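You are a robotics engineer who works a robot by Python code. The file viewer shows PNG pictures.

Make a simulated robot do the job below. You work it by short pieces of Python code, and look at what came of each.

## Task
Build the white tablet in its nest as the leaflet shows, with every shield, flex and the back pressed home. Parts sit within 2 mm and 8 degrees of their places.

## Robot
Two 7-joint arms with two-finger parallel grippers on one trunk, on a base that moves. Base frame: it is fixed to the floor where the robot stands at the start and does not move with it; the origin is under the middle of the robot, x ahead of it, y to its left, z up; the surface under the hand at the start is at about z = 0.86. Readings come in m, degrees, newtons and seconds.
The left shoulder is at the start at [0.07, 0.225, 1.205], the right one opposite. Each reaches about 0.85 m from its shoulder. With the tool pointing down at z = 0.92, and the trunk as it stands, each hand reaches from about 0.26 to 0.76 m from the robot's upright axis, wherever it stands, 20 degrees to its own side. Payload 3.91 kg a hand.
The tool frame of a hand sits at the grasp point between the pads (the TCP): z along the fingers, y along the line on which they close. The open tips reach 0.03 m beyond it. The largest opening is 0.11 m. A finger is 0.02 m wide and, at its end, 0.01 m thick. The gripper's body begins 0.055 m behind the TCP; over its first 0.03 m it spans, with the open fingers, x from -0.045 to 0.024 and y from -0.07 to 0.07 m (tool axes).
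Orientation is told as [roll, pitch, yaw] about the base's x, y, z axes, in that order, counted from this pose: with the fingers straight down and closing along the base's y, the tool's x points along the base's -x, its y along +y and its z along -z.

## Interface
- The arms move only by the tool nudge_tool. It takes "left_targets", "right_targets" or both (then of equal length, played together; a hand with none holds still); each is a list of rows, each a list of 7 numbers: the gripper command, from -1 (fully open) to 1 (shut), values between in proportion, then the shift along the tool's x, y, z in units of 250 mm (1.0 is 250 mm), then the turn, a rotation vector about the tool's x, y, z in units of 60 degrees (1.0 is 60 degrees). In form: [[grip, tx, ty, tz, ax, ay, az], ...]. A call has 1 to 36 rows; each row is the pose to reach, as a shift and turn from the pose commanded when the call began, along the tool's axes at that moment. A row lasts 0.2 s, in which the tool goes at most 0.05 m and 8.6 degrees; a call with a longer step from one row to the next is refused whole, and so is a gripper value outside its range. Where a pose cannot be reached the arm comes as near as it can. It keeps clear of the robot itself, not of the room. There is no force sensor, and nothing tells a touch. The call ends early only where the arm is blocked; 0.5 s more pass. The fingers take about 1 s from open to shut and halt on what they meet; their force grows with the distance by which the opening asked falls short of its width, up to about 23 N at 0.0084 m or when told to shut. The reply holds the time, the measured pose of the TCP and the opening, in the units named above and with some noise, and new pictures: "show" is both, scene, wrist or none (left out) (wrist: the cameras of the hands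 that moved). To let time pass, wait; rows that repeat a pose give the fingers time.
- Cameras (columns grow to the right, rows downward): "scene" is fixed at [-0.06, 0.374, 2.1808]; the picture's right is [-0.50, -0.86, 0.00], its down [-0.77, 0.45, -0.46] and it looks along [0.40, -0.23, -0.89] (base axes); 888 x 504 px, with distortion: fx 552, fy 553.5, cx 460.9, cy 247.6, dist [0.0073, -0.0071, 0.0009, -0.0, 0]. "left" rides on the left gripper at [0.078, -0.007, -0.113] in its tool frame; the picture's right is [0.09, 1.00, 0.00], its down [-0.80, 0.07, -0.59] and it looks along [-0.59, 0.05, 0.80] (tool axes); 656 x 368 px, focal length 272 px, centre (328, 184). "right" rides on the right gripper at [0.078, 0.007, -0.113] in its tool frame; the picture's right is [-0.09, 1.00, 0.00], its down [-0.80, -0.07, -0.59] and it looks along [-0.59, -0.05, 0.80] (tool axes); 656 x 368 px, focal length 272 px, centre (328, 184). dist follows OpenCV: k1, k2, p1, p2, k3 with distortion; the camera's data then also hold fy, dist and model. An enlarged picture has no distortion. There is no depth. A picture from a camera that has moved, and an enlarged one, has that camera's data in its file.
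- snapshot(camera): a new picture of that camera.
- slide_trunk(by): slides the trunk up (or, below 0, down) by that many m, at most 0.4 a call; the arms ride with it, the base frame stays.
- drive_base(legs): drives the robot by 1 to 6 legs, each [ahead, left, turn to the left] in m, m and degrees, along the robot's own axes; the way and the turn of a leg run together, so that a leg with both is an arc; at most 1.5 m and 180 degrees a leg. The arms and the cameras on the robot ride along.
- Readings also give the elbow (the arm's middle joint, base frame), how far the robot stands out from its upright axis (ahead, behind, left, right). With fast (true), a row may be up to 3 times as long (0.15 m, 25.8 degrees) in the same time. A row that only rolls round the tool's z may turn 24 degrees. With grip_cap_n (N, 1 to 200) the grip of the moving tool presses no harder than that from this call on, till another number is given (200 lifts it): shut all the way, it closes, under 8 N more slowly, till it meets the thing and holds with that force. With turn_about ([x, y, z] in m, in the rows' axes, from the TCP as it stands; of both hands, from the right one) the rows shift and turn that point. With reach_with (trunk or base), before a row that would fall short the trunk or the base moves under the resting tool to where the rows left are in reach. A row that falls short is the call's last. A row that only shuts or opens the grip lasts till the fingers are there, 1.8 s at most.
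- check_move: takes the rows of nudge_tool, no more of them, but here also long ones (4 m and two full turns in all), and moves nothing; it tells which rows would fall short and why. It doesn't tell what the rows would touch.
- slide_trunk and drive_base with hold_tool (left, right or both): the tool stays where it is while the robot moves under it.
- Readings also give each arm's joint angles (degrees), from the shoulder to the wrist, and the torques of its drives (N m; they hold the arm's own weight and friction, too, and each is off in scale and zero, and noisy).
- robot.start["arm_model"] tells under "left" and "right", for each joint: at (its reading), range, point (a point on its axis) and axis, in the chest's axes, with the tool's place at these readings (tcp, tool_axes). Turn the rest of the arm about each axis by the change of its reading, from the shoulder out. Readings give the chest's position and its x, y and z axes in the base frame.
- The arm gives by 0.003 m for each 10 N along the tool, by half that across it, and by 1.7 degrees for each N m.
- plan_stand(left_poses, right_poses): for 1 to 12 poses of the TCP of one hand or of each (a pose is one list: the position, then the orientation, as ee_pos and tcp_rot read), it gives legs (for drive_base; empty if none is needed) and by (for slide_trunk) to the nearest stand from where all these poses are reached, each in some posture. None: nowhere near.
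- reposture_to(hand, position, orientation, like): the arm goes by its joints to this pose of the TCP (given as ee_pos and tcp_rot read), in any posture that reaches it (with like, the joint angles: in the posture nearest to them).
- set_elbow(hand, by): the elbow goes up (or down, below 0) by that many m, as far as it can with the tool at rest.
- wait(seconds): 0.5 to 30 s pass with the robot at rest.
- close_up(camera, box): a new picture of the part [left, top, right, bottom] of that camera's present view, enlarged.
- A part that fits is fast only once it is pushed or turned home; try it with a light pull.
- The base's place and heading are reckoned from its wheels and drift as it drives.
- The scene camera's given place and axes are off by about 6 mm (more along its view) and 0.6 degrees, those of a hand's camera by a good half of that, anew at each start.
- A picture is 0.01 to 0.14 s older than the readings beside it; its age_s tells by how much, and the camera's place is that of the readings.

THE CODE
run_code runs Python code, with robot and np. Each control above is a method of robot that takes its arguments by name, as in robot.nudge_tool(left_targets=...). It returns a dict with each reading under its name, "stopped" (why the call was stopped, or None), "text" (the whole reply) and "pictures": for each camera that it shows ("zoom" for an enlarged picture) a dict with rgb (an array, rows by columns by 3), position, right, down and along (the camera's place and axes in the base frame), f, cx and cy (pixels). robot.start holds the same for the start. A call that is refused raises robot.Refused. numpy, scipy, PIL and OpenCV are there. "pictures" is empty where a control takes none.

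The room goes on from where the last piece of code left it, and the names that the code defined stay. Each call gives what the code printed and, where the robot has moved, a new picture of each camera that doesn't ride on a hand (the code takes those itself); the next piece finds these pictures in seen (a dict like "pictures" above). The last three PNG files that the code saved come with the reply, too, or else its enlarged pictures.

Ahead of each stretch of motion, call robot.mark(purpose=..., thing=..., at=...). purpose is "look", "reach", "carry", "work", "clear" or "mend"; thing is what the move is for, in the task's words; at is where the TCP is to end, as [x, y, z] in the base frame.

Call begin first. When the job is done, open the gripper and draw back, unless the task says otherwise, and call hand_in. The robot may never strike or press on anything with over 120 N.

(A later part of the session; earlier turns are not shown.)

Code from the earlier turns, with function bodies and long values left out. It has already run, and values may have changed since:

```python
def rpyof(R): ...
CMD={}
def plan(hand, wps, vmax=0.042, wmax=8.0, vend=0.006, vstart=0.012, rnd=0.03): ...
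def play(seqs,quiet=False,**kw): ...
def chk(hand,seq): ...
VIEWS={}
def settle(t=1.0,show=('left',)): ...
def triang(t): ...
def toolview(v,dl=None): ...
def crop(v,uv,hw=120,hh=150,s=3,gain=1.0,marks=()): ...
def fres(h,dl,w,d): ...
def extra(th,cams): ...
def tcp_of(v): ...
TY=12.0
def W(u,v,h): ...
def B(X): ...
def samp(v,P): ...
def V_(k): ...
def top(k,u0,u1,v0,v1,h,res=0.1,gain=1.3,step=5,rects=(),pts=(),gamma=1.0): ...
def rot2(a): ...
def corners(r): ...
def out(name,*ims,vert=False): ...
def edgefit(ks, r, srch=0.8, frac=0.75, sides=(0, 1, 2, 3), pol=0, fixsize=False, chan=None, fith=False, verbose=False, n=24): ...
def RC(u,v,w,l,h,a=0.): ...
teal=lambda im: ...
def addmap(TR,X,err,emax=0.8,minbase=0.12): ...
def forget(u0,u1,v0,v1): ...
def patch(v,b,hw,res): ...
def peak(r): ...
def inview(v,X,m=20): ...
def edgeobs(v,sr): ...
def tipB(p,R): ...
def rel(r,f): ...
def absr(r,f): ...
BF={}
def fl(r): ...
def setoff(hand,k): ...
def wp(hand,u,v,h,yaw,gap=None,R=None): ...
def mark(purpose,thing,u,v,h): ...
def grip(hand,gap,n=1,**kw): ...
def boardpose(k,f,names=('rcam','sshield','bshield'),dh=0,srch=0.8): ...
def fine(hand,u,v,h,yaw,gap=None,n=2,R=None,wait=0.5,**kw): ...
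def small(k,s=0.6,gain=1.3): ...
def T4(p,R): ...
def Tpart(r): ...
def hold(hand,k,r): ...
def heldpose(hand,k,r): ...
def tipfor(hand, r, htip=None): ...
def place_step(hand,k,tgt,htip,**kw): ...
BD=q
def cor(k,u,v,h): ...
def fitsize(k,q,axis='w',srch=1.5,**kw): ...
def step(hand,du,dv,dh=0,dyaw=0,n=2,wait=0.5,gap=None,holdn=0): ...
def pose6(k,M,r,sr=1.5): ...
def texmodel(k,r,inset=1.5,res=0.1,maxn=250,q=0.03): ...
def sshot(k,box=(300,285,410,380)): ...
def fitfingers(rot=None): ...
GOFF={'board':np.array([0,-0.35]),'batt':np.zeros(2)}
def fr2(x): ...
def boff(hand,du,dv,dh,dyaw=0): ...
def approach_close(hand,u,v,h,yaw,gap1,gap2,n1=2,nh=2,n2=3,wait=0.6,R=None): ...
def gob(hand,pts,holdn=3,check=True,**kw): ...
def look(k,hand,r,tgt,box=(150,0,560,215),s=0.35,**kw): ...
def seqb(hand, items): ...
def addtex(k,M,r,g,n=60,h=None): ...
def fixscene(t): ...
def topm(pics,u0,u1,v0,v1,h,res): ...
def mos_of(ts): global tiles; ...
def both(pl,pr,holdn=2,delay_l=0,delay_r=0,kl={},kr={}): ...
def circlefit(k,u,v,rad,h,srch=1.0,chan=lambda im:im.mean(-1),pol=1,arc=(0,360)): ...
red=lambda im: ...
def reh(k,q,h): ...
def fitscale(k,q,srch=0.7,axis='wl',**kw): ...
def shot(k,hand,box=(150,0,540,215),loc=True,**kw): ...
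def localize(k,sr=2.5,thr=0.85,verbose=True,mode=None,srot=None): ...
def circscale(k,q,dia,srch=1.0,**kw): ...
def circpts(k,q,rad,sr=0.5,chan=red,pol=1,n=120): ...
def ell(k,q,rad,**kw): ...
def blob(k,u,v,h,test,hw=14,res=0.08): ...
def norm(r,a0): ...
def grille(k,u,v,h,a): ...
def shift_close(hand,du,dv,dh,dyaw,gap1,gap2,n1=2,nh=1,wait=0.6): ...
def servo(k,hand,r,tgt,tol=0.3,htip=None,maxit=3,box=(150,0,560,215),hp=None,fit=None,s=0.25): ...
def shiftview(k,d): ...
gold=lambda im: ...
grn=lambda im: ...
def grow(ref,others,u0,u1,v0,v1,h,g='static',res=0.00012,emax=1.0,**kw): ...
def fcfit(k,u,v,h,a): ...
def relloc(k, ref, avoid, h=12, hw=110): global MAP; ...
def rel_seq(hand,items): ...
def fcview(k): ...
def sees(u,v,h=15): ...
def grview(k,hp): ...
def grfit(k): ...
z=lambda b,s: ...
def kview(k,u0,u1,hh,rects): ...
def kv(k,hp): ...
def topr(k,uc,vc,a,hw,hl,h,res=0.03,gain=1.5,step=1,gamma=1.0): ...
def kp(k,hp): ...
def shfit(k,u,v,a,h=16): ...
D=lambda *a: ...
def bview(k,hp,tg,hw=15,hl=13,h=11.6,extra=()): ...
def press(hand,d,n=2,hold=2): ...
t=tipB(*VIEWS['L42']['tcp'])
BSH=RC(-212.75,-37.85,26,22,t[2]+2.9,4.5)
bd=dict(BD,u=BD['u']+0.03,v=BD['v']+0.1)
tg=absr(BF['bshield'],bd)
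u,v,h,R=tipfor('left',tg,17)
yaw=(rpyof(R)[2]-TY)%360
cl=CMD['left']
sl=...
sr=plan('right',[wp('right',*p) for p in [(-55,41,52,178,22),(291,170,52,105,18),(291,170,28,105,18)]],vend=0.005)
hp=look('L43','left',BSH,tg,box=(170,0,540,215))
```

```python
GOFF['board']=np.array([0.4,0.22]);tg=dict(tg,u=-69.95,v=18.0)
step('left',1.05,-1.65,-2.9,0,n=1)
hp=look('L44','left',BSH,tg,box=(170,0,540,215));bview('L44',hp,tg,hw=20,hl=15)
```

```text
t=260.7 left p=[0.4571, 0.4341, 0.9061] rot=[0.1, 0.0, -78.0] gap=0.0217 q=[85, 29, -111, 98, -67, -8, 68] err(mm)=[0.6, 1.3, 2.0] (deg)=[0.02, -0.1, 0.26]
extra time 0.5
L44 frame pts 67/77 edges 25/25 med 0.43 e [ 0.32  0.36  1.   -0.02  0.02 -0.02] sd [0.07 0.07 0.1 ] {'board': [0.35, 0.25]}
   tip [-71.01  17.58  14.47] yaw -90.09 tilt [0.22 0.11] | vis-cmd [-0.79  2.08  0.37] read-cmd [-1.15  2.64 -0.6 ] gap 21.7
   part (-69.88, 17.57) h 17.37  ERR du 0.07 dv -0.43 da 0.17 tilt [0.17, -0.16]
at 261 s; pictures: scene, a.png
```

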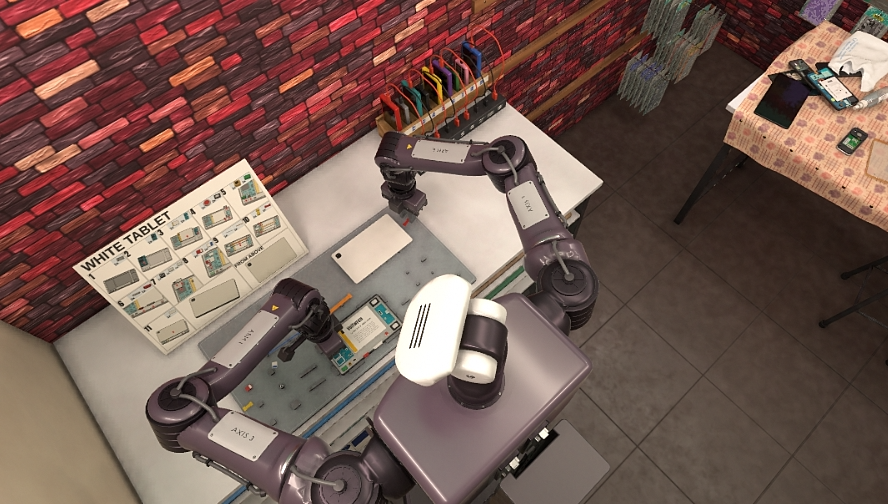

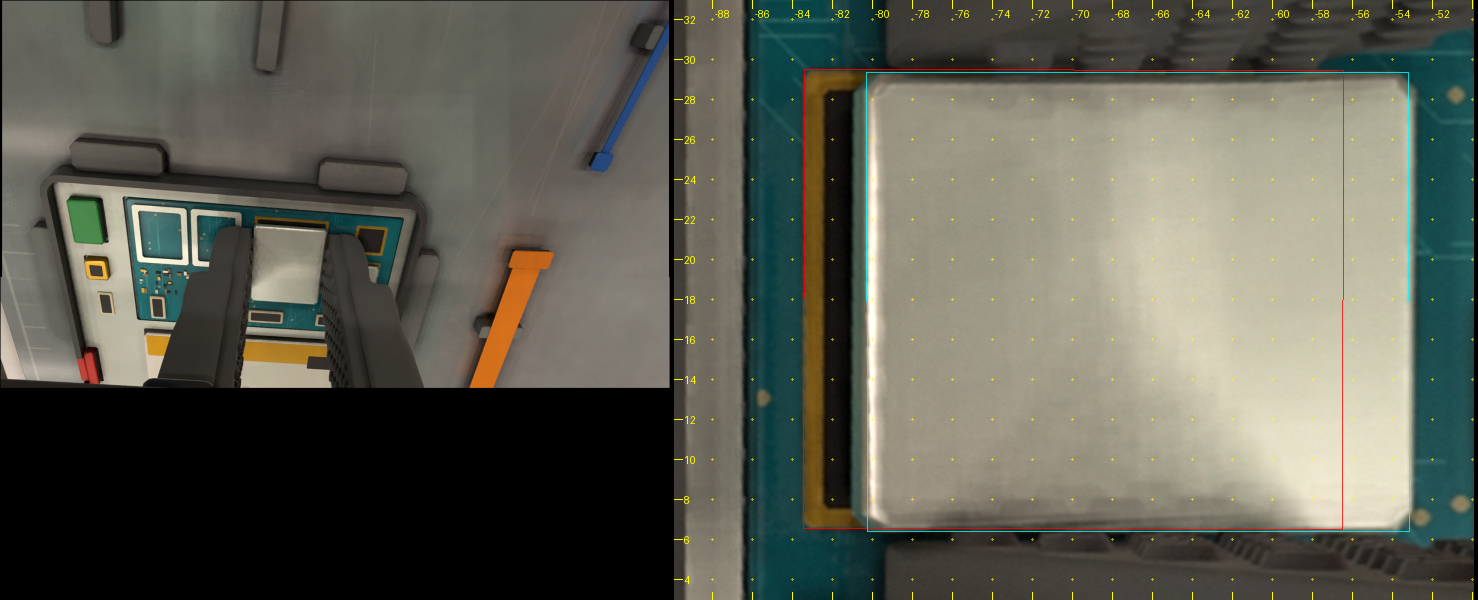

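```python
step('left',0,0.4,-0.8,0,n=1,gap=27.5,wait=0.6)
shot('L45','left',(170,0,540,215))
q=edgefit('L45',RC(-69.95,18,26,22,12.7,0),srch=1.5,frac=0.6,sides=(0,1,2));print(q)
bview('L45',q,tg,hw=20,hl=15)
```

```text
t=261.7 left p=[0.459, 0.4344, 0.903] rot=[0.1, 0.1, -78.0] gap=0.0275 q=[85, 28, -111, 98, -67, -8, 68] err(mm)=[2.2, 1.5, -0.3] (deg)=[0.12, -0.08, 0.26]
extra time 0.3
L45 frame pts 68/74 edges 24/24 med 0.35 e [ 0.3   0.39  1.02 -0.01  0.02 -0.04] sd [0.06 0.06 0.1 ] {'board': [0.31, 0.22]}
   tip [-71.13  17.75  13.95] yaw -90.11 tilt [0.17 0.13] | vis-cmd [-0.9   1.87  0.65] read-cmd [-1.2   2.46 -0.3 ] gap 27.5
{'u': -69.16, 'v': 17.74, 'w': 26.1, 'l': 23.1, 'a': -0.01, 'h': 12.7, 'q': '0.00/[20, 24, 24, 0]'}
at 264 s; pictures: scene, a.png
```

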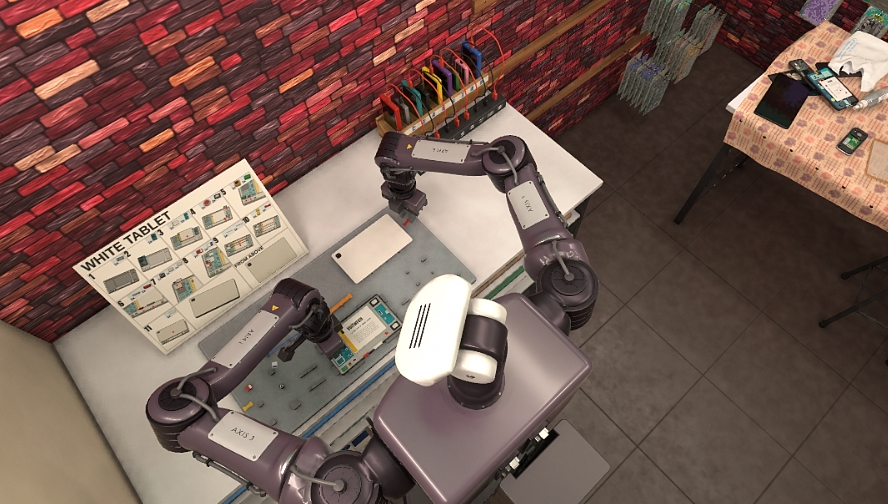

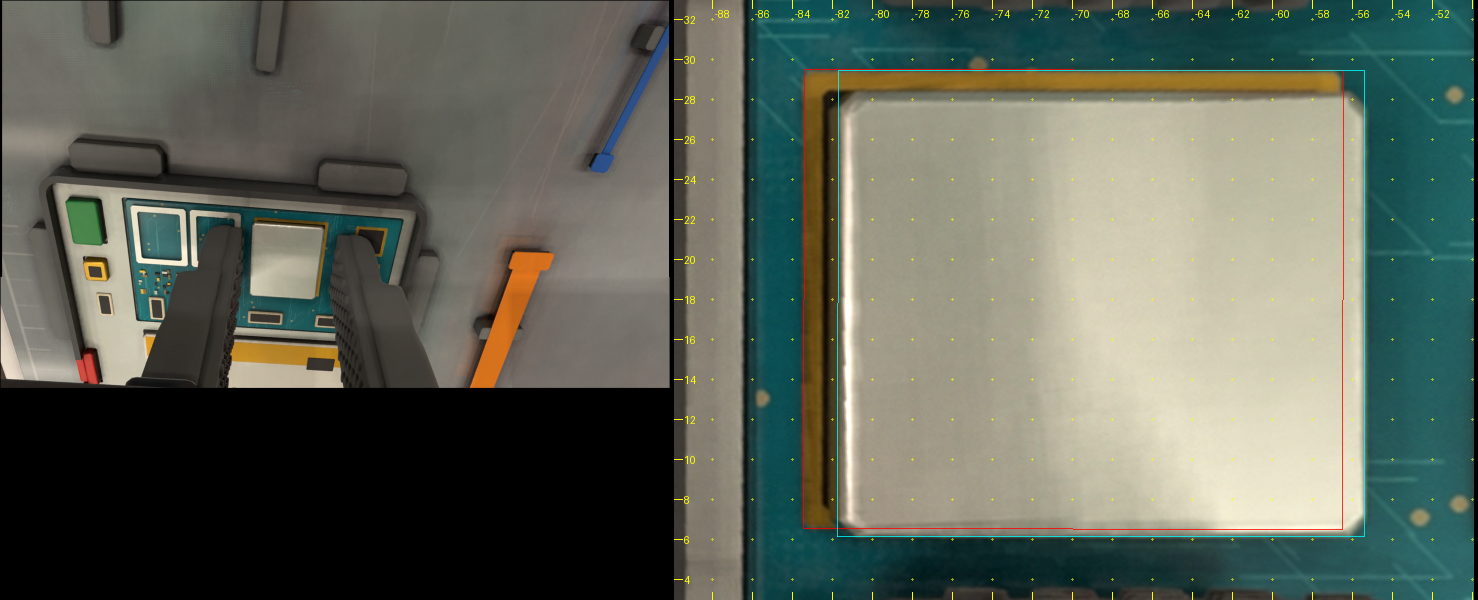

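```python
mark('work','large shield',-69.3,17.4,13)
boff('left',-0.85,2.0,0.4,0)
seq=seqb('left',[(-70.5,17.6,16.8,270,26,1),(-69.3,17.4,17,270,0,2),(-69.3,17.4,14,270,0,1),(-69.3,17.4,8.0,270,0,3),(-69.3,17.4,8.0,270,0,2)])
r=play({'left':seq});print(r['left_joint torques'])
shot('L46','left',(170,0,540,215))
r=play({'left':rel_seq('left',[(0,0,4.0,None)])});print(r['left_joint torques'])
shot('L47','left',(170,0,540,215))
r=play({'left':rel_seq('left',[(-0.8,0.75,0,None),(-1.6,1.5,0,None)])})
shot('L48','left',(170,0,540,215))
play({'left':rel_seq('left',[(0,0,4,None),(0,-1,10,30)])});settle(0.5,())
shot('L49','left',(170,0,540,215))
q=edgefit('L49',RC(-69.95,18,26,22,12.7,0),srch=1.5,frac=0.6,sides=(0,1,2));print(q)
bview('L49',q,tg,hw=20,hl=15)
```

```text
t=266.2 left p=[0.4577, 0.4318, 0.9034] rot=[0.2, 0.2, -78.3] gap=0.0000 q=[85, 28, -111, 97, -67, -8, 68] err(mm)=[0.9, 0.6, 5.8] (deg)=[0.24, -0.15, -0.3]
[16.63, -0.9, 4.59, -0.56, 0.84, 0.16, 0.06]
L46 frame pts 78/85 edges 28/28 med 0.36 e [1.63 0.1  0.22 0.03 0.   0.  ] sd [0.06 0.06 0.08] {'board': [0.33, 0.22]}
   tip [-68.63  16.99  13.52] yaw -90.17 tilt [0.09 0.11] | vis-cmd [-0.12  1.54  5.92] read-cmd [-0.45  0.98  5.8 ] gap 0.0
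t=267.0 left p=[0.458, 0.4319, 0.9037] rot=[0.1, 0.2, -78.3] gap=0.0000 q=[85, 28, -111, 97, -67, -8, 68] err(mm)=[1.2, 0.7, 2.1] (deg)=[0.22, -0.06, -0.3]
[19.93, -0.18, 6.72, 0.82, 0.66, 0.15, 0.02]
L47 frame pts 79/86 edges 27/27 med 0.39 e [1.62 0.22 0.22 0.03 0.   0.02] sd [0.06 0.06 0.08] {'board': [0.33, 0.22]}
   tip [-68.88  17.24  13.8 ] yaw -90.15 tilt [0.02 0.11] | vis-cmd [-0.37  1.83  2.2 ] read-cmd [-0.48  1.3   2.1 ] gap 0.0
t=269.7 left p=[0.4579, 0.4327, 0.9036] rot=[0.1, 0.1, -78.3] gap=0.0000 q=[85, 28, -111, 97, -67, -8, 68] err(mm)=[-0.1, -0.3, 2.0] (deg)=[0.12, -0.08, -0.3]
L48 frame pts 74/77 edges 25/27 med 0.38 e [ 0.21  0.24  0.12  0.02 -0.01  0.  ] sd [0.06 0.06 0.08] {'board': [-0.22, 0.34]}
   tip [-69.55  17.43  13.88] yaw -90.21 tilt [-0.09 -0.03] | vis-cmd [0.48 0.57 2.28] read-cmd [ 0.31 -0.13  2.  ] gap 0.0
t=270.9 left p=[0.4569, 0.4334, 0.9108] rot=[-0.2, 0.0, -77.7] gap=0.0299 q=[86, 29, -110, 98, -68, -7, 69] err(mm)=[-0.1, 0.6, -0.8] (deg)=[-0.04, 0.2, 0.3]
L49 frame pts 43/45 edges 22/25 med 0.33 e [ 0.85  0.26 -0.21  0.03  0.01  0.06] sd [0.07 0.07 0.12] {'board': [-0.21, 0.25], 'batt': [0.86, -0.3]}
   tip [-71.05  16.78  20.77] yaw -89.74 tilt [-0.17 -0.11] | vis-cmd [-1.06  0.97 -0.83] read-cmd [-0.5  -0.09 -0.9 ] gap 29.9
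{'u': -70.43, 'v': 17.56, 'w': 25.94, 'l': 21.98, 'a': -0.08, 'h': 12.7, 'q': '0.01/[24, 24, 24, 0]'}
at 271 s; pictures: scene, a.png
```

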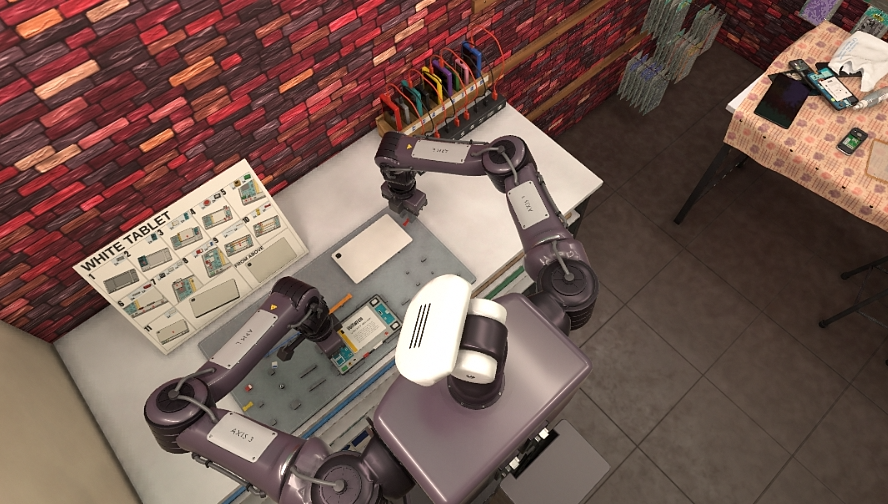

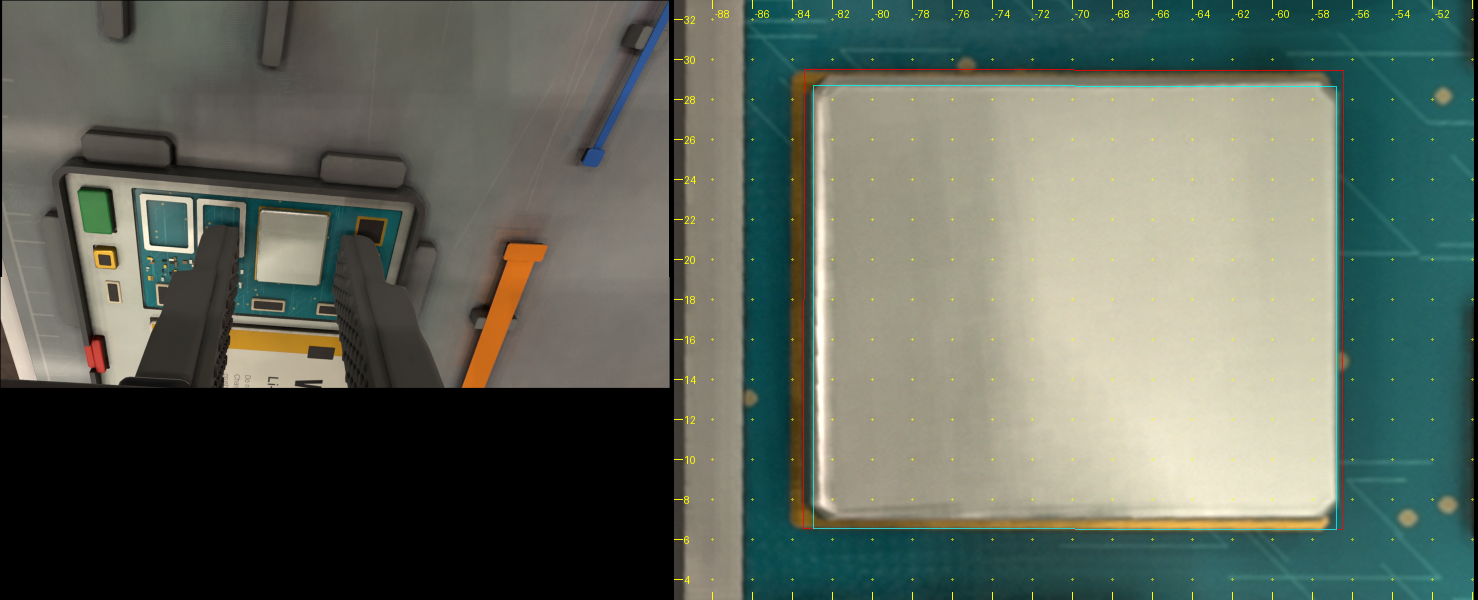

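```python
forget(-85,-55,5,31);GOFF['board']=np.array([-0.15,0.22])
mark('reach','rear camera',-213.3,18.9,16.6)
boff('left',-0.8,0.8,0.2,0)
gob('left',[(-80,17,42,270,28),(-213.3,18.9,42,274,17),(-213.3,18.9,16.8,274,17)],holdn=2,vend=0.003);settle(0.6,())
shot('L50','left',(190,0,500,215),mode='static')
out('a',small('L50',0.35,1.3),top('L50',-224,-203,8,30,18.6,0.035,gain=2.2,step=1,gamma=0.8))
```

```text
t=273.8 left p=[0.4303, 0.5735, 0.9065] rot=[0.0, -0.3, -74.1] gap=0.0173 q=[88, 51, -114, 102, -64, -6, 53] err(mm)=[0.8, 0.9, -0.1] (deg)=[-0.29, -0.08, -0.1]
L50 static pts 12/12 edges 0/0 med 0.32 e [-0.34  0.57 -0.42  0.    0.   -0.  ] sd [0.16 0.42 0.8 ] {}
   tip [-213.5    19.51   15.58] yaw -86.11 tilt [ 0.   -0.29] | vis-cmd [-1.15  1.4  -1.02] read-cmd [-0.78  1.06 -0.  ] gap 17.3
at 274 s; pictures: scene, a.png
```

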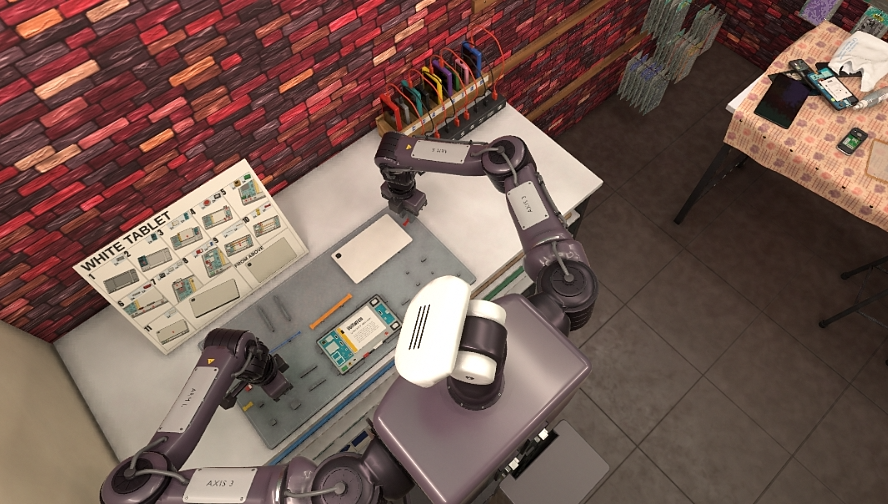

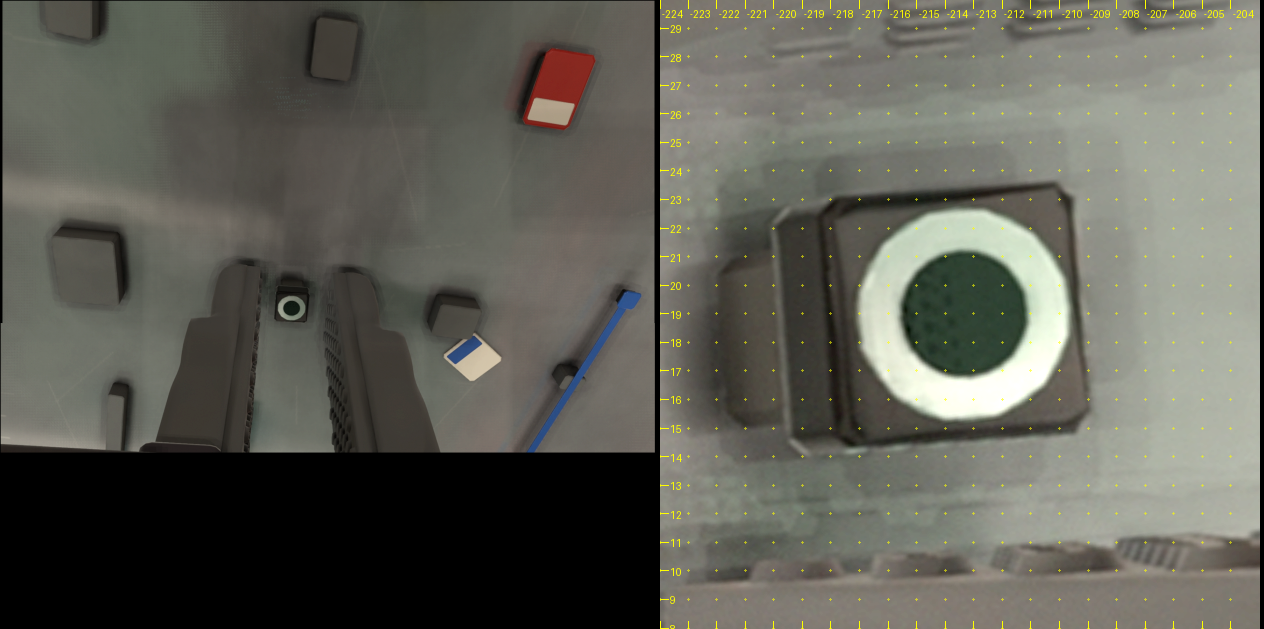

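```python
shift_close('left',0.4,-0.5,-0.1,0,14,6.8,n1=1,nh=0,wait=0.6)
shot('L51','left',(190,0,500,215),mode='static');t=tipB(*VIEWS['L51']['tcp'])
out('a',topr('L51',t[0],t[1],3.9,10,7,t[2]+1.9,res=0.025,gain=2.2,gamma=0.8))
```

```text
t=276.0 left p=[0.4306, 0.5726, 0.906] rot=[-0.1, -0.3, -74.1] gap=0.0084 q=[88, 51, -114, 102, -64, -6, 53] err(mm)=[1.5, 0.5, -0.5] (deg)=[-0.32, 0.01, -0.1]
L51 static pts 10/11 edges 0/0 med 0.31 e [ 0.31  1.15 -0.46  0.   -0.   -0.  ] sd [0.17 0.42 0.84] {}
   tip [-213.36   18.98   15.53] yaw -86.04 tilt [-0.22 -0.29] | vis-cmd [-1.42  1.49 -0.98] read-cmd [-0.16  1.55 -0.5 ] gap 8.4
at 276 s; pictures: scene, a.png
```

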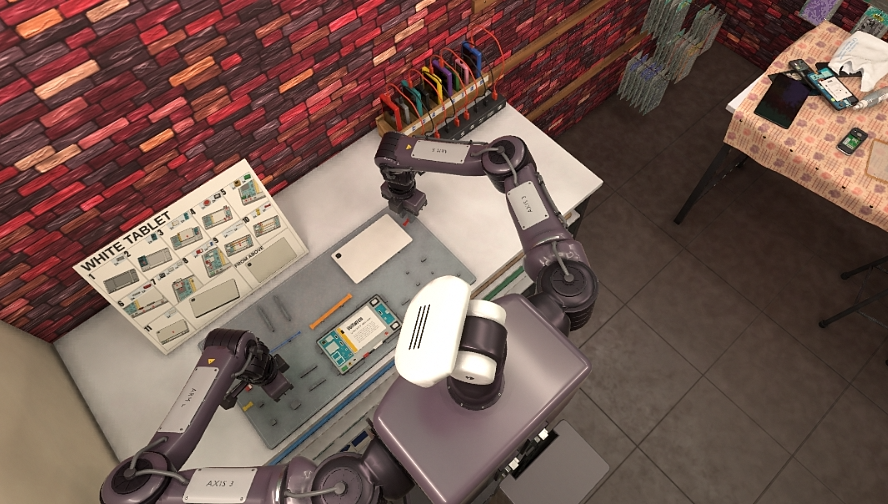

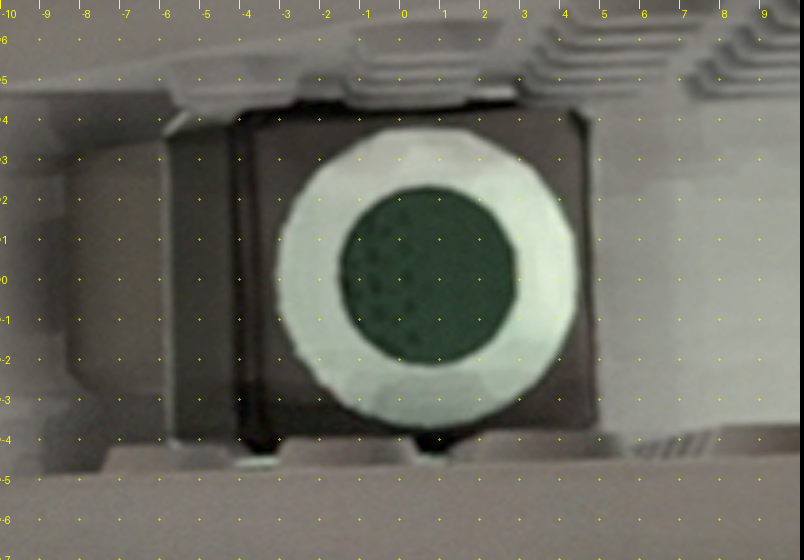

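```python
c2=t[:2]+rot2(3.9)@np.array([0.35,0.0]);RCM=RC(c2[0],c2[1],9,9,t[2]+1.9,4.3);hold('left','L51',RCM)
bd=dict(BD,u=BD['u']-0.15,v=BD['v']+0.22);tg=absr(BF['rcam'],bd)
u,v,h,R=tipfor('left',tg,19);yaw=(rpyof(R)[2]-TY)%360;print(tg,u,v,yaw)
mark('carry','rear camera',u,v,17.7)
cl=CMD['left'];boff('left',-0.8,1.6,0,0)
sl=plan('left',[(cl['p']+[0,0,0.012],cl['R'],None)]+[wp('left',*p) for p in [(-203,21,38,274),(u-3,v-1,38,yaw),(u,v,30,yaw),(u,v,19.3,yaw)]],vend=0.003,vstart=0.006)
play({'left':sl+[sl[-1]]*2});settle(0.6,())
hp=look('L52','left',RCM,tg,box=(150,0,520,215));bview('L52',hp,tg,hw=14,hl=10)
```

```text
in tool [-3.60e-01 -1.00e-02  2.81e+01]
{'u': np.float64(-78.52), 'v': np.float64(42.97), 'w': 9.94, 'l': 9.94, 'a': -0.12, 'h': 15.63, 'q': '0.01/[72, 72, 72, 72]'} -78.86998558560268 42.97317645563177 269.5396263855276
t=278.1 left p=[0.4792, 0.4483, 0.9111] rot=[-0.2, 0.1, -78.3] gap=0.0084 q=[86, 28, -111, 93, -67, -5, 64] err(mm)=[-1.0, 2.3, 1.8] (deg)=[0.06, 0.22, 0.16]
L52 frame pts 92/94 edges 22/25 med 0.35 e [-0.15  0.48 -1.48  0.01 -0.01 -0.07] sd [0.09 0.09 0.15] {'board': [-0.31, 0.21]}
   tip [-79.61  41.45  20.04] yaw -90.42 tilt [-0.21  0.05] | vis-cmd [-1.51  0.19  0.74] read-cmd [-2.44 -0.75  2.  ] gap 8.4
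   part (-79.25, 41.45) h 21.94  ERR du -0.73 dv -1.52 da 0.04 tilt [0.34, -0.01]
at 279 s; pictures: scene, a.png
```

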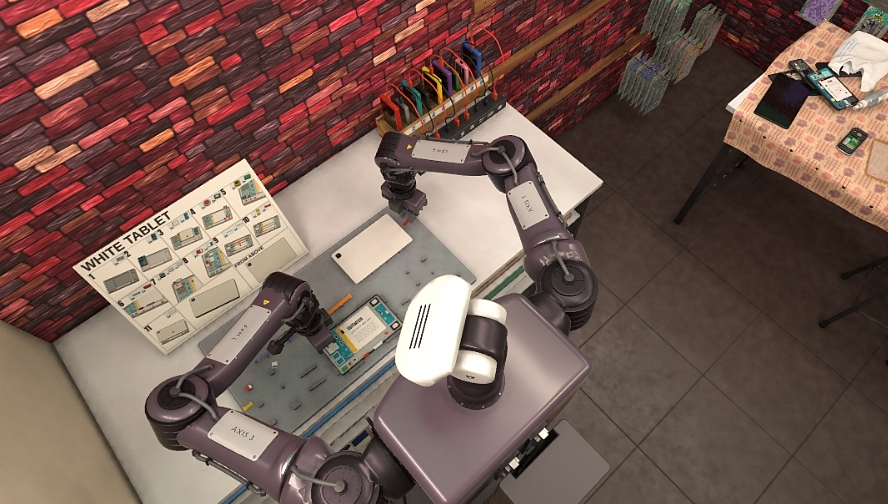

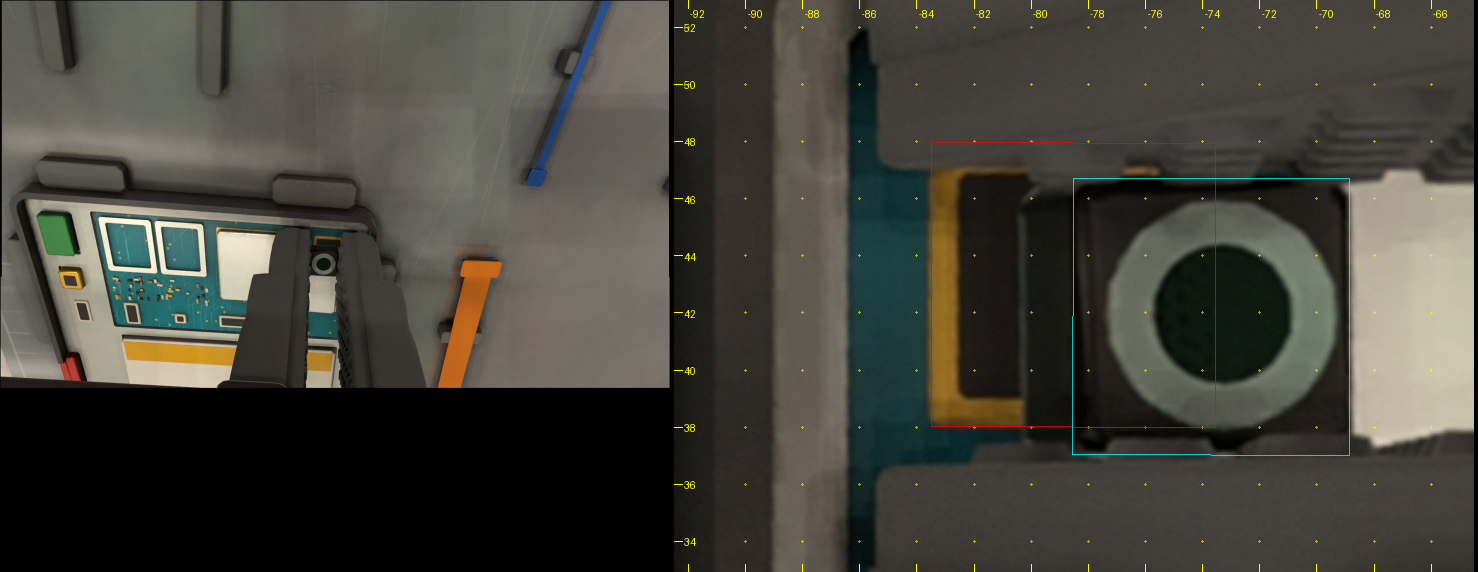

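```python
tg['u']=-78.6
step('left',0.65,1.45,-2.3,0,n=1)
hp=look('L53','left',RCM,tg,box=(150,0,520,215));bview('L53',hp,tg,hw=14,hl=10)
```

```text
t=279.2 left p=[0.4809, 0.4469, 0.909] rot=[-0.2, 0.1, -78.3] gap=0.0084 q=[86, 28, -111, 93, -67, -5, 64] err(mm)=[-0.9, 1.3, 2.0] (deg)=[0.06, 0.22, 0.16]
extra time 0.3
L53 frame pts 89/91 edges 25/27 med 0.34 e [ 0.57 -0.54 -0.03  0.01  0.01  0.04] sd [0.09 0.09 0.14] {'board': [-0.32, 0.19]}
   tip [-78.7   42.23  17.61] yaw -90.41 tilt [-0.16  0.04] | vis-cmd [-1.25 -0.51  0.61] read-cmd [-1.47 -0.8   2.1 ] gap 8.4
   part (-78.34, 42.22) h 19.51  ERR du 0.26 dv -0.75 da 0.05 tilt [0.33, -0.05]
at 280 s; pictures: scene, a.png
```

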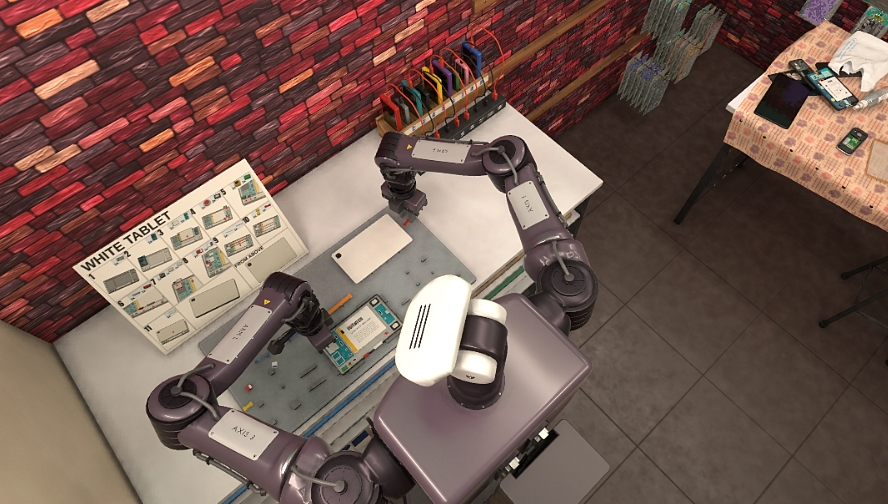

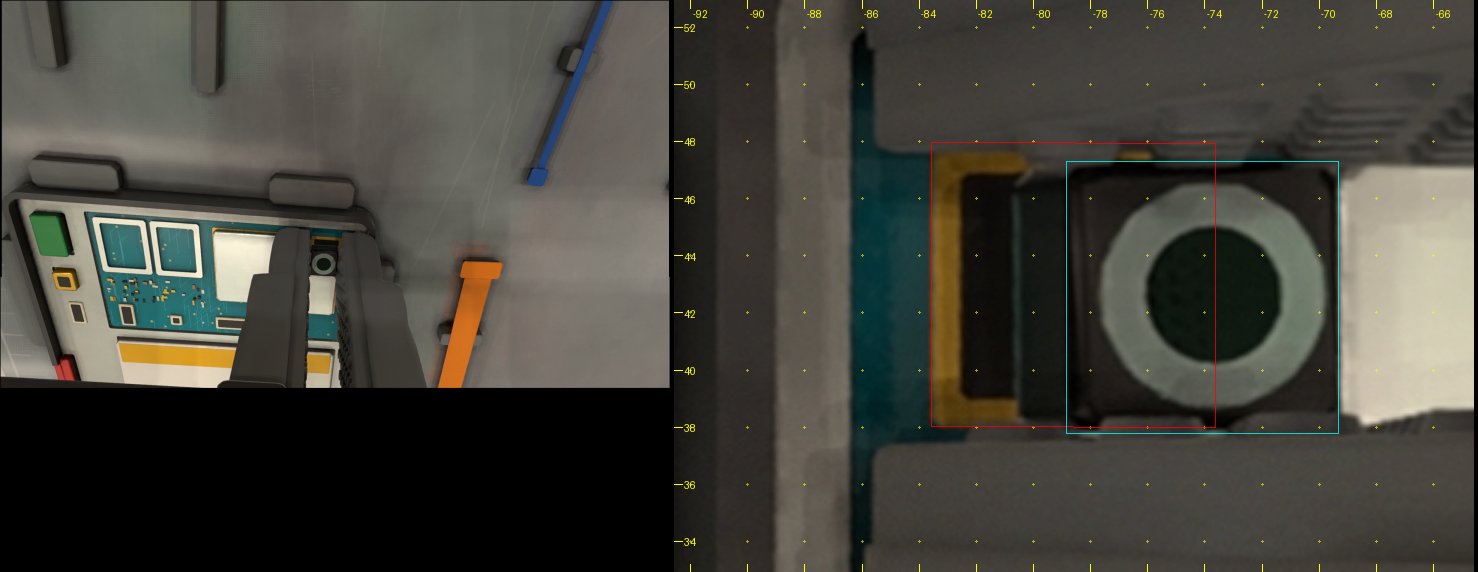

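```python
play({'left':rel_seq('left',[(-0.4,0.55,0,None),(-0.4,0.55,0,14)])});settle(0.6,())
shot('L54','left',(150,0,520,215))
bview('L54',dict(tg,w=9,l=9,h=15.0),tg,hw=14,hl=10)
```

```text
t=280.4 left p=[0.4819, 0.4481, 0.9084] rot=[-0.2, 0.1, -78.3] gap=0.0145 q=[86, 28, -111, 92, -67, -4, 64] err(mm)=[-0.3, 2.0, 1.4] (deg)=[0.06, 0.22, 0.16]
L54 frame pts 90/94 edges 26/28 med 0.33 e [-0.31 -0.37  0.69  0.    0.03  0.14] sd [0.08 0.08 0.12] {'board': [-0.32, 0.23]}
   tip [-80.35  43.63  17.45] yaw -90.28 tilt [-0.16  0.17] | vis-cmd [-2.44  0.34  0.45] read-cmd [-1.99  0.07  1.4 ] gap 14.5
at 281 s; pictures: scene, a.png
```

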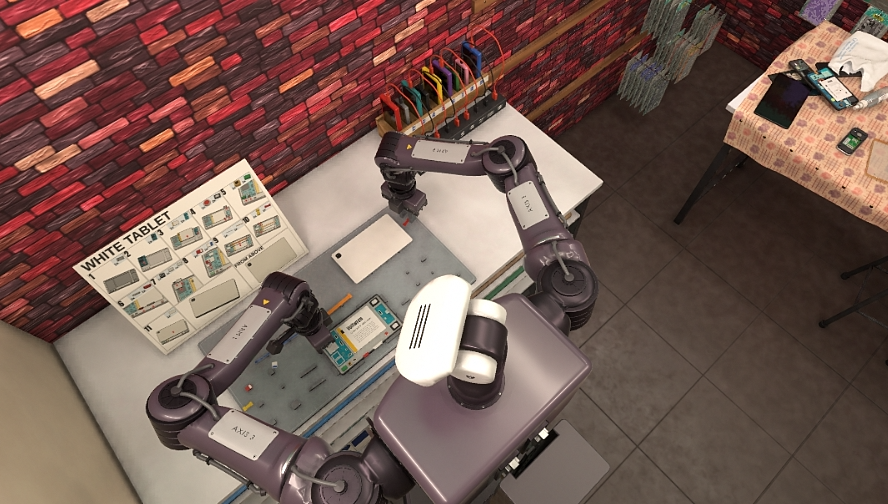

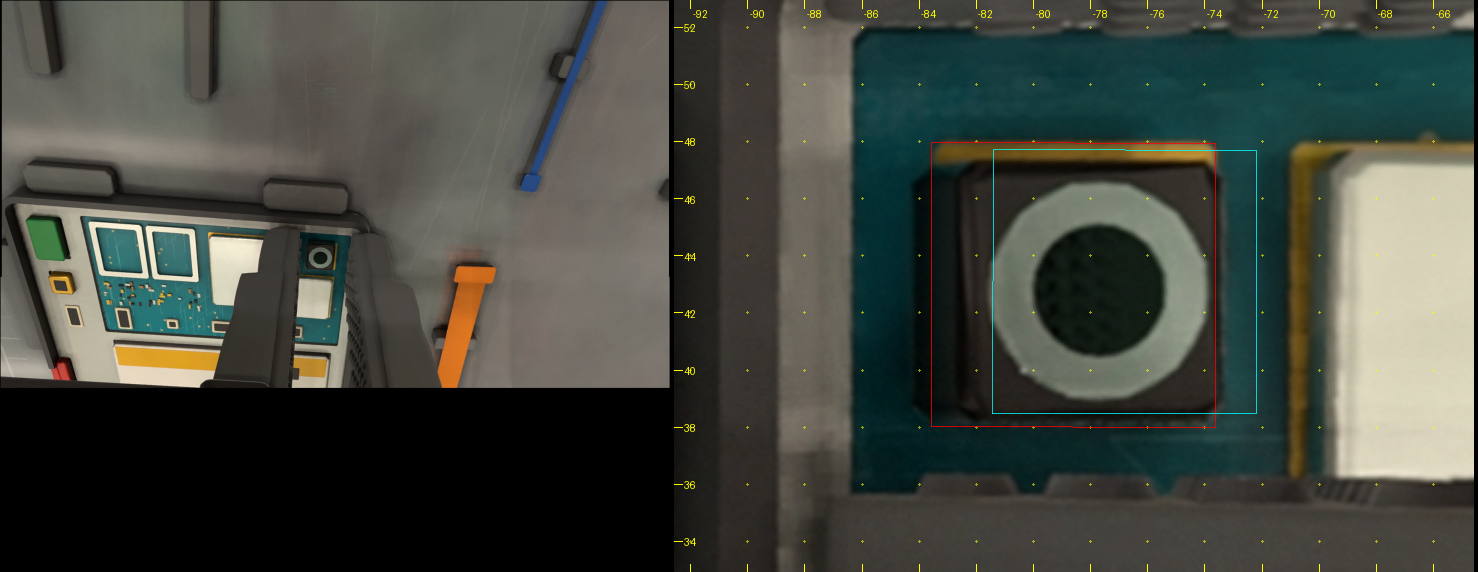

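```python
mark('work','rear camera',-78,42.3,16)
boff('left',-1.8,0.2,0.55,0)
seq=seqb('left',[(-79.2,42,19,270,0,2),(-79.2,42,17.3,270,0,1)])
play({'left':seq});settle(0.5,())
shot('L55','left',(150,0,520,215));t=tipB(*VIEWS['L55']['tcp'])
step('left',0,0,15.2-t[2],0,n=1,wait=0);shot('L56','left',(150,0,520,215))
out('a',small('L56',0.3,1.3))
```

```text
t=282.2 left p=[0.481, 0.4465, 0.9077] rot=[0.1, -0.1, -77.9] gap=0.0001 q=[86, 28, -111, 93, -67, -5, 64] err(mm)=[0.2, 1.1, 1.0] (deg)=[-0.08, -0.12, 0.1]
L55 frame pts 92/96 edges 24/25 med 0.32 e [ 0.11  0.28 -0.51  0.01  0.02  0.18] sd [0.08 0.08 0.14] {'board': [-0.32, 0.22]}
   tip [-78.17  42.1   17.21] yaw -89.83 tilt [ 0.06 -0.14] | vis-cmd [-0.85  0.27  0.46] read-cmd [-0.73 -0.04  1.25] gap 0.1
t=283.3 left p=[0.48, 0.4469, 0.9061] rot=[0.2, -0.1, -78.0] gap=0.0001 q=[86, 28, -111, 93, -67, -5, 64] err(mm)=[-0.8, 1.5, 1.4] (deg)=[-0.06, -0.22, 0.0]
extra time 0.4
L56 frame pts 89/93 edges 23/25 med 0.38 e [-0.31  1.44 -0.52  0.02  0.04  0.18] sd [0.08 0.09 0.15] {'board': [-0.37, 0.11]}
   tip [-78.7   41.67  15.79] yaw -89.77 tilt [ 0.16 -0.18] | vis-cmd [-1.39 -0.22  1.05] read-cmd [-1.63 -0.46  1.36] gap 0.1
at 290 s; pictures: scene, a.png
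```

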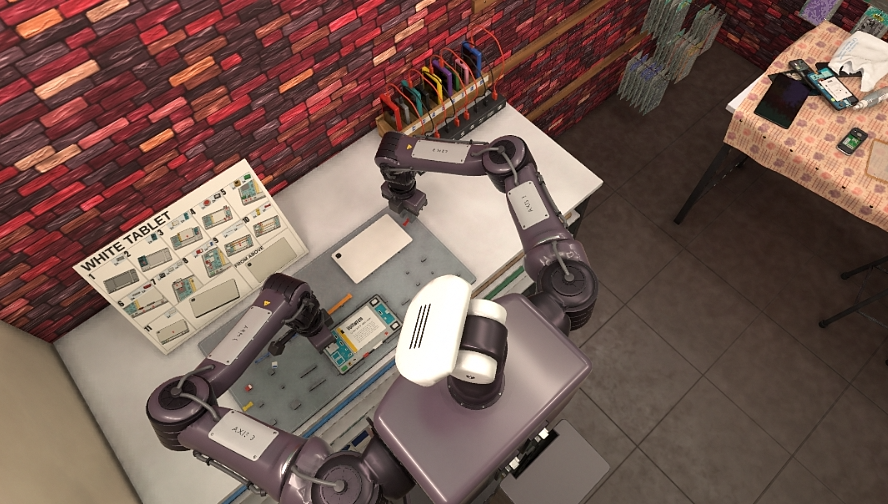

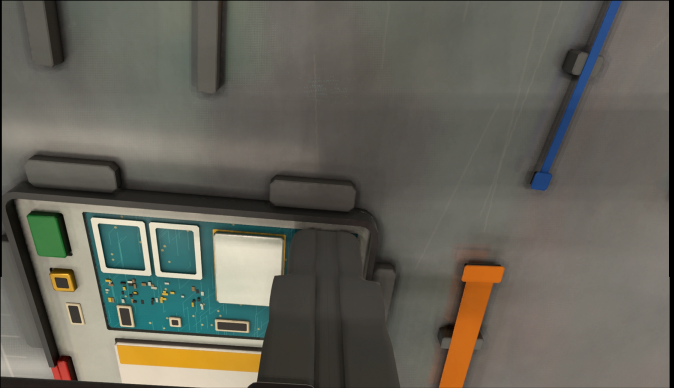

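```python
play({'left':rel_seq('left',[(1.4,0.4,0,None),(1.4,0.4,0,None),(1.4,0.4,-3.0,None),(1.4,0.4,-3.0,None),(1.4,0.4,-3.0,None),(1.4,0.4,2.5,None),(0,0.8,10,18)])});settle(0.5,())
shot('L57','left',(150,0,520,215))
bview('L57',dict(tg,w=9,l=9,h=15.0),tg,hw=14,hl=10)
print(sees(-274,68,15));print(sees(-198.5,77,9))
out('b',top('L50',-286,-262,58,80,15.3,0.04,gain=1.6,step=2),top('L50',-222,-184,56,90,9,0.06,gain=1.6,step=2))
```

```text
t=294.5 left p=[0.4818, 0.4464, 0.9148] rot=[-0.2, 0.2, -77.9] gap=0.0181 q=[86, 28, -110, 93, -68, -4, 65] err(mm)=[0.2, 0.8, 0.1] (deg)=[0.15, 0.24, 0.1]
L57 frame pts 96/100 edges 29/29 med 0.31 e [ 0.5   1.11 -0.64  0.01  0.02  0.11] sd [0.08 0.07 0.12] {'board': [0.3, -0.25]}
   tip [-77.81  43.46  24.08] yaw -89.81 tilt [-0.22  0.27] | vis-cmd [-0.27  0.97 -0.66] read-cmd [-0.71  0.18 -0.04] gap 18.1
[('L50', 151, [-13.0, -60.0, 138.0]), ('L51', 151, [-12.0, -60.0, 138.0]), ('S1', 1422, [172.0, -572.0, 1291.0]), ('S0', 1422, [172.0, -572.0, 1291.0]), ('S5', 1422, [172.0, -572.0, 1291.0])]
[('L50', 182, [-88.0, -69.0, 144.0]), ('L51', 182, [-88.0, -69.0, 144.0]), ('L39', 208, [-87.0, -122.0, 144.0]), ('L38', 209, [-89.0, -123.0, 144.0]), ('L37', 210, [-89.0, -125.0, 144.0]), ('L28w', 221, [-115.0, 113.0, 151.0]), ('L21', 233, [-97.0, -74.0, 199.0]), ('L27', 240, [-107.0, 102.0, 190.0]), ('L1', 395, [-70.0, -89.0, 379.0]), ('S1', 1424, [97.0, -581.0, 1297.0]), ('S0', 1424, [97.0, -581.0, 1297.0]), ('S3', 1424, [97.0, -581.0, 1297.0]), ('S5', 1424, [97.0, -581.0, 1297.0])]
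at 295 s; pictures: scene, a.png, b.png
```

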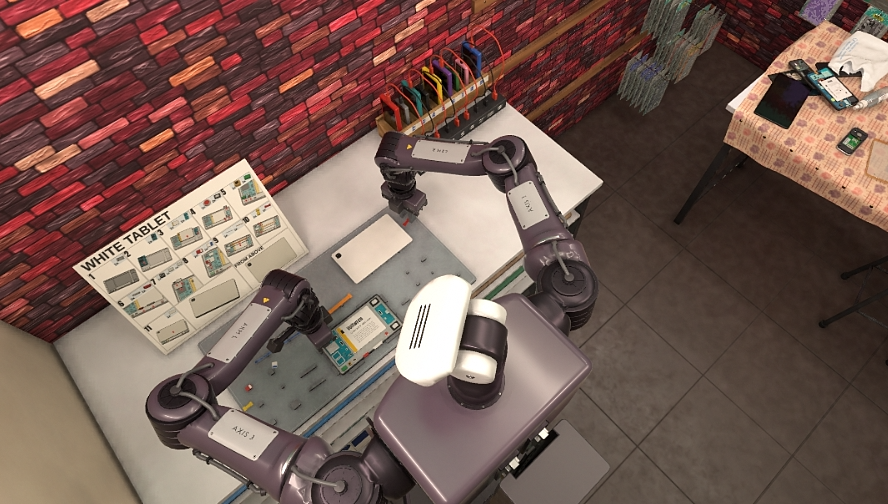

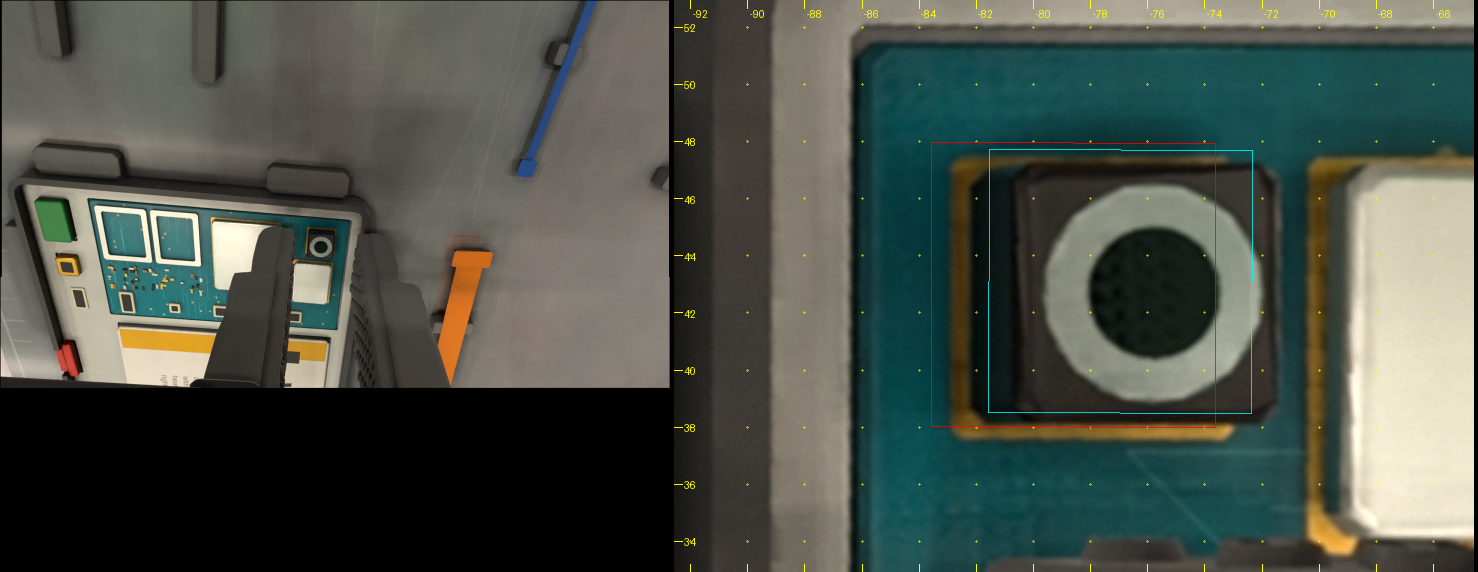

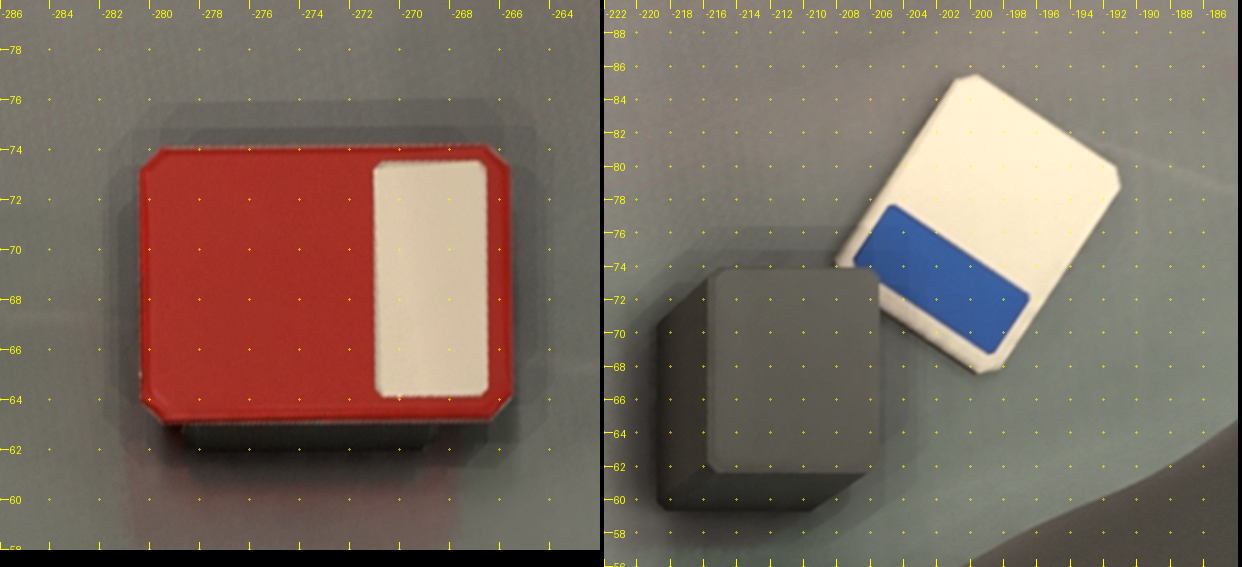

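```python
forget(-85,-70,36,50);GOFF['board']=np.array([0.35,-0.3])
mark('reach','red card',-273,68.7,13.8)
boff('left',-1.0,1.0,-0.2,0)
gob('left',[(-90,45,40,270,18),(-273,68.7,40,270.4,18),(-273,68.7,14.0,270.4,18)],holdn=2,vend=0.003);settle(0.6,())
shot('L58','left',(190,0,500,215),mode='static')
def cardfit(k,u,v,a,h,l=11,chan=red,w=15):
    q=fitscale(k,RC(u,v,w,l,h,a),axis='l',sides=(0,1,2),srch=1.8,frac=0.6,chan=chan,pol=1);t=tipB(*VIEWS[k]['tcp']);print(k,q,'above tips %.2f'%(q['h']-t[2]));return q
q=cardfit('L58',-273,68.7,0.4,15.3)
out('a',small('L58',0.35,1.3),top('L58',-286,-260,57,81,15.3,0.04,gain=1.6,step=2,rects=[q]))
```

```text
t=297.9 left p=[0.466, 0.641, 0.9053] rot=[0.0, 0.0, -77.3] gap=0.0181 q=[92, 51, -119, 89, -62, 1, 39] err(mm)=[0.3, -0.1, 1.1] (deg)=[0.0, 0.0, 0.3]
L58 static pts 0/0 edges 0/0 med -1.00 e [0. 0. 0. 0. 0. 0.] sd [1. 1. 1.] {}
   tip [-271.82   68.32   15.37] yaw -89.48 tilt [-0.24 -0.07] | vis-cmd [0.15 0.74 1.17] read-cmd [0.27 0.18 0.9 ] gap 18.1
L58 {'u': -272.2, 'v': 70.18, 'w': 15.0, 'l': 11.0, 'a': 0.62, 'h': 14.8, 'q': '0.01/[24, 24, 24, 0]'} above tips -0.57
at 299 s; pictures: scene, a.png
```

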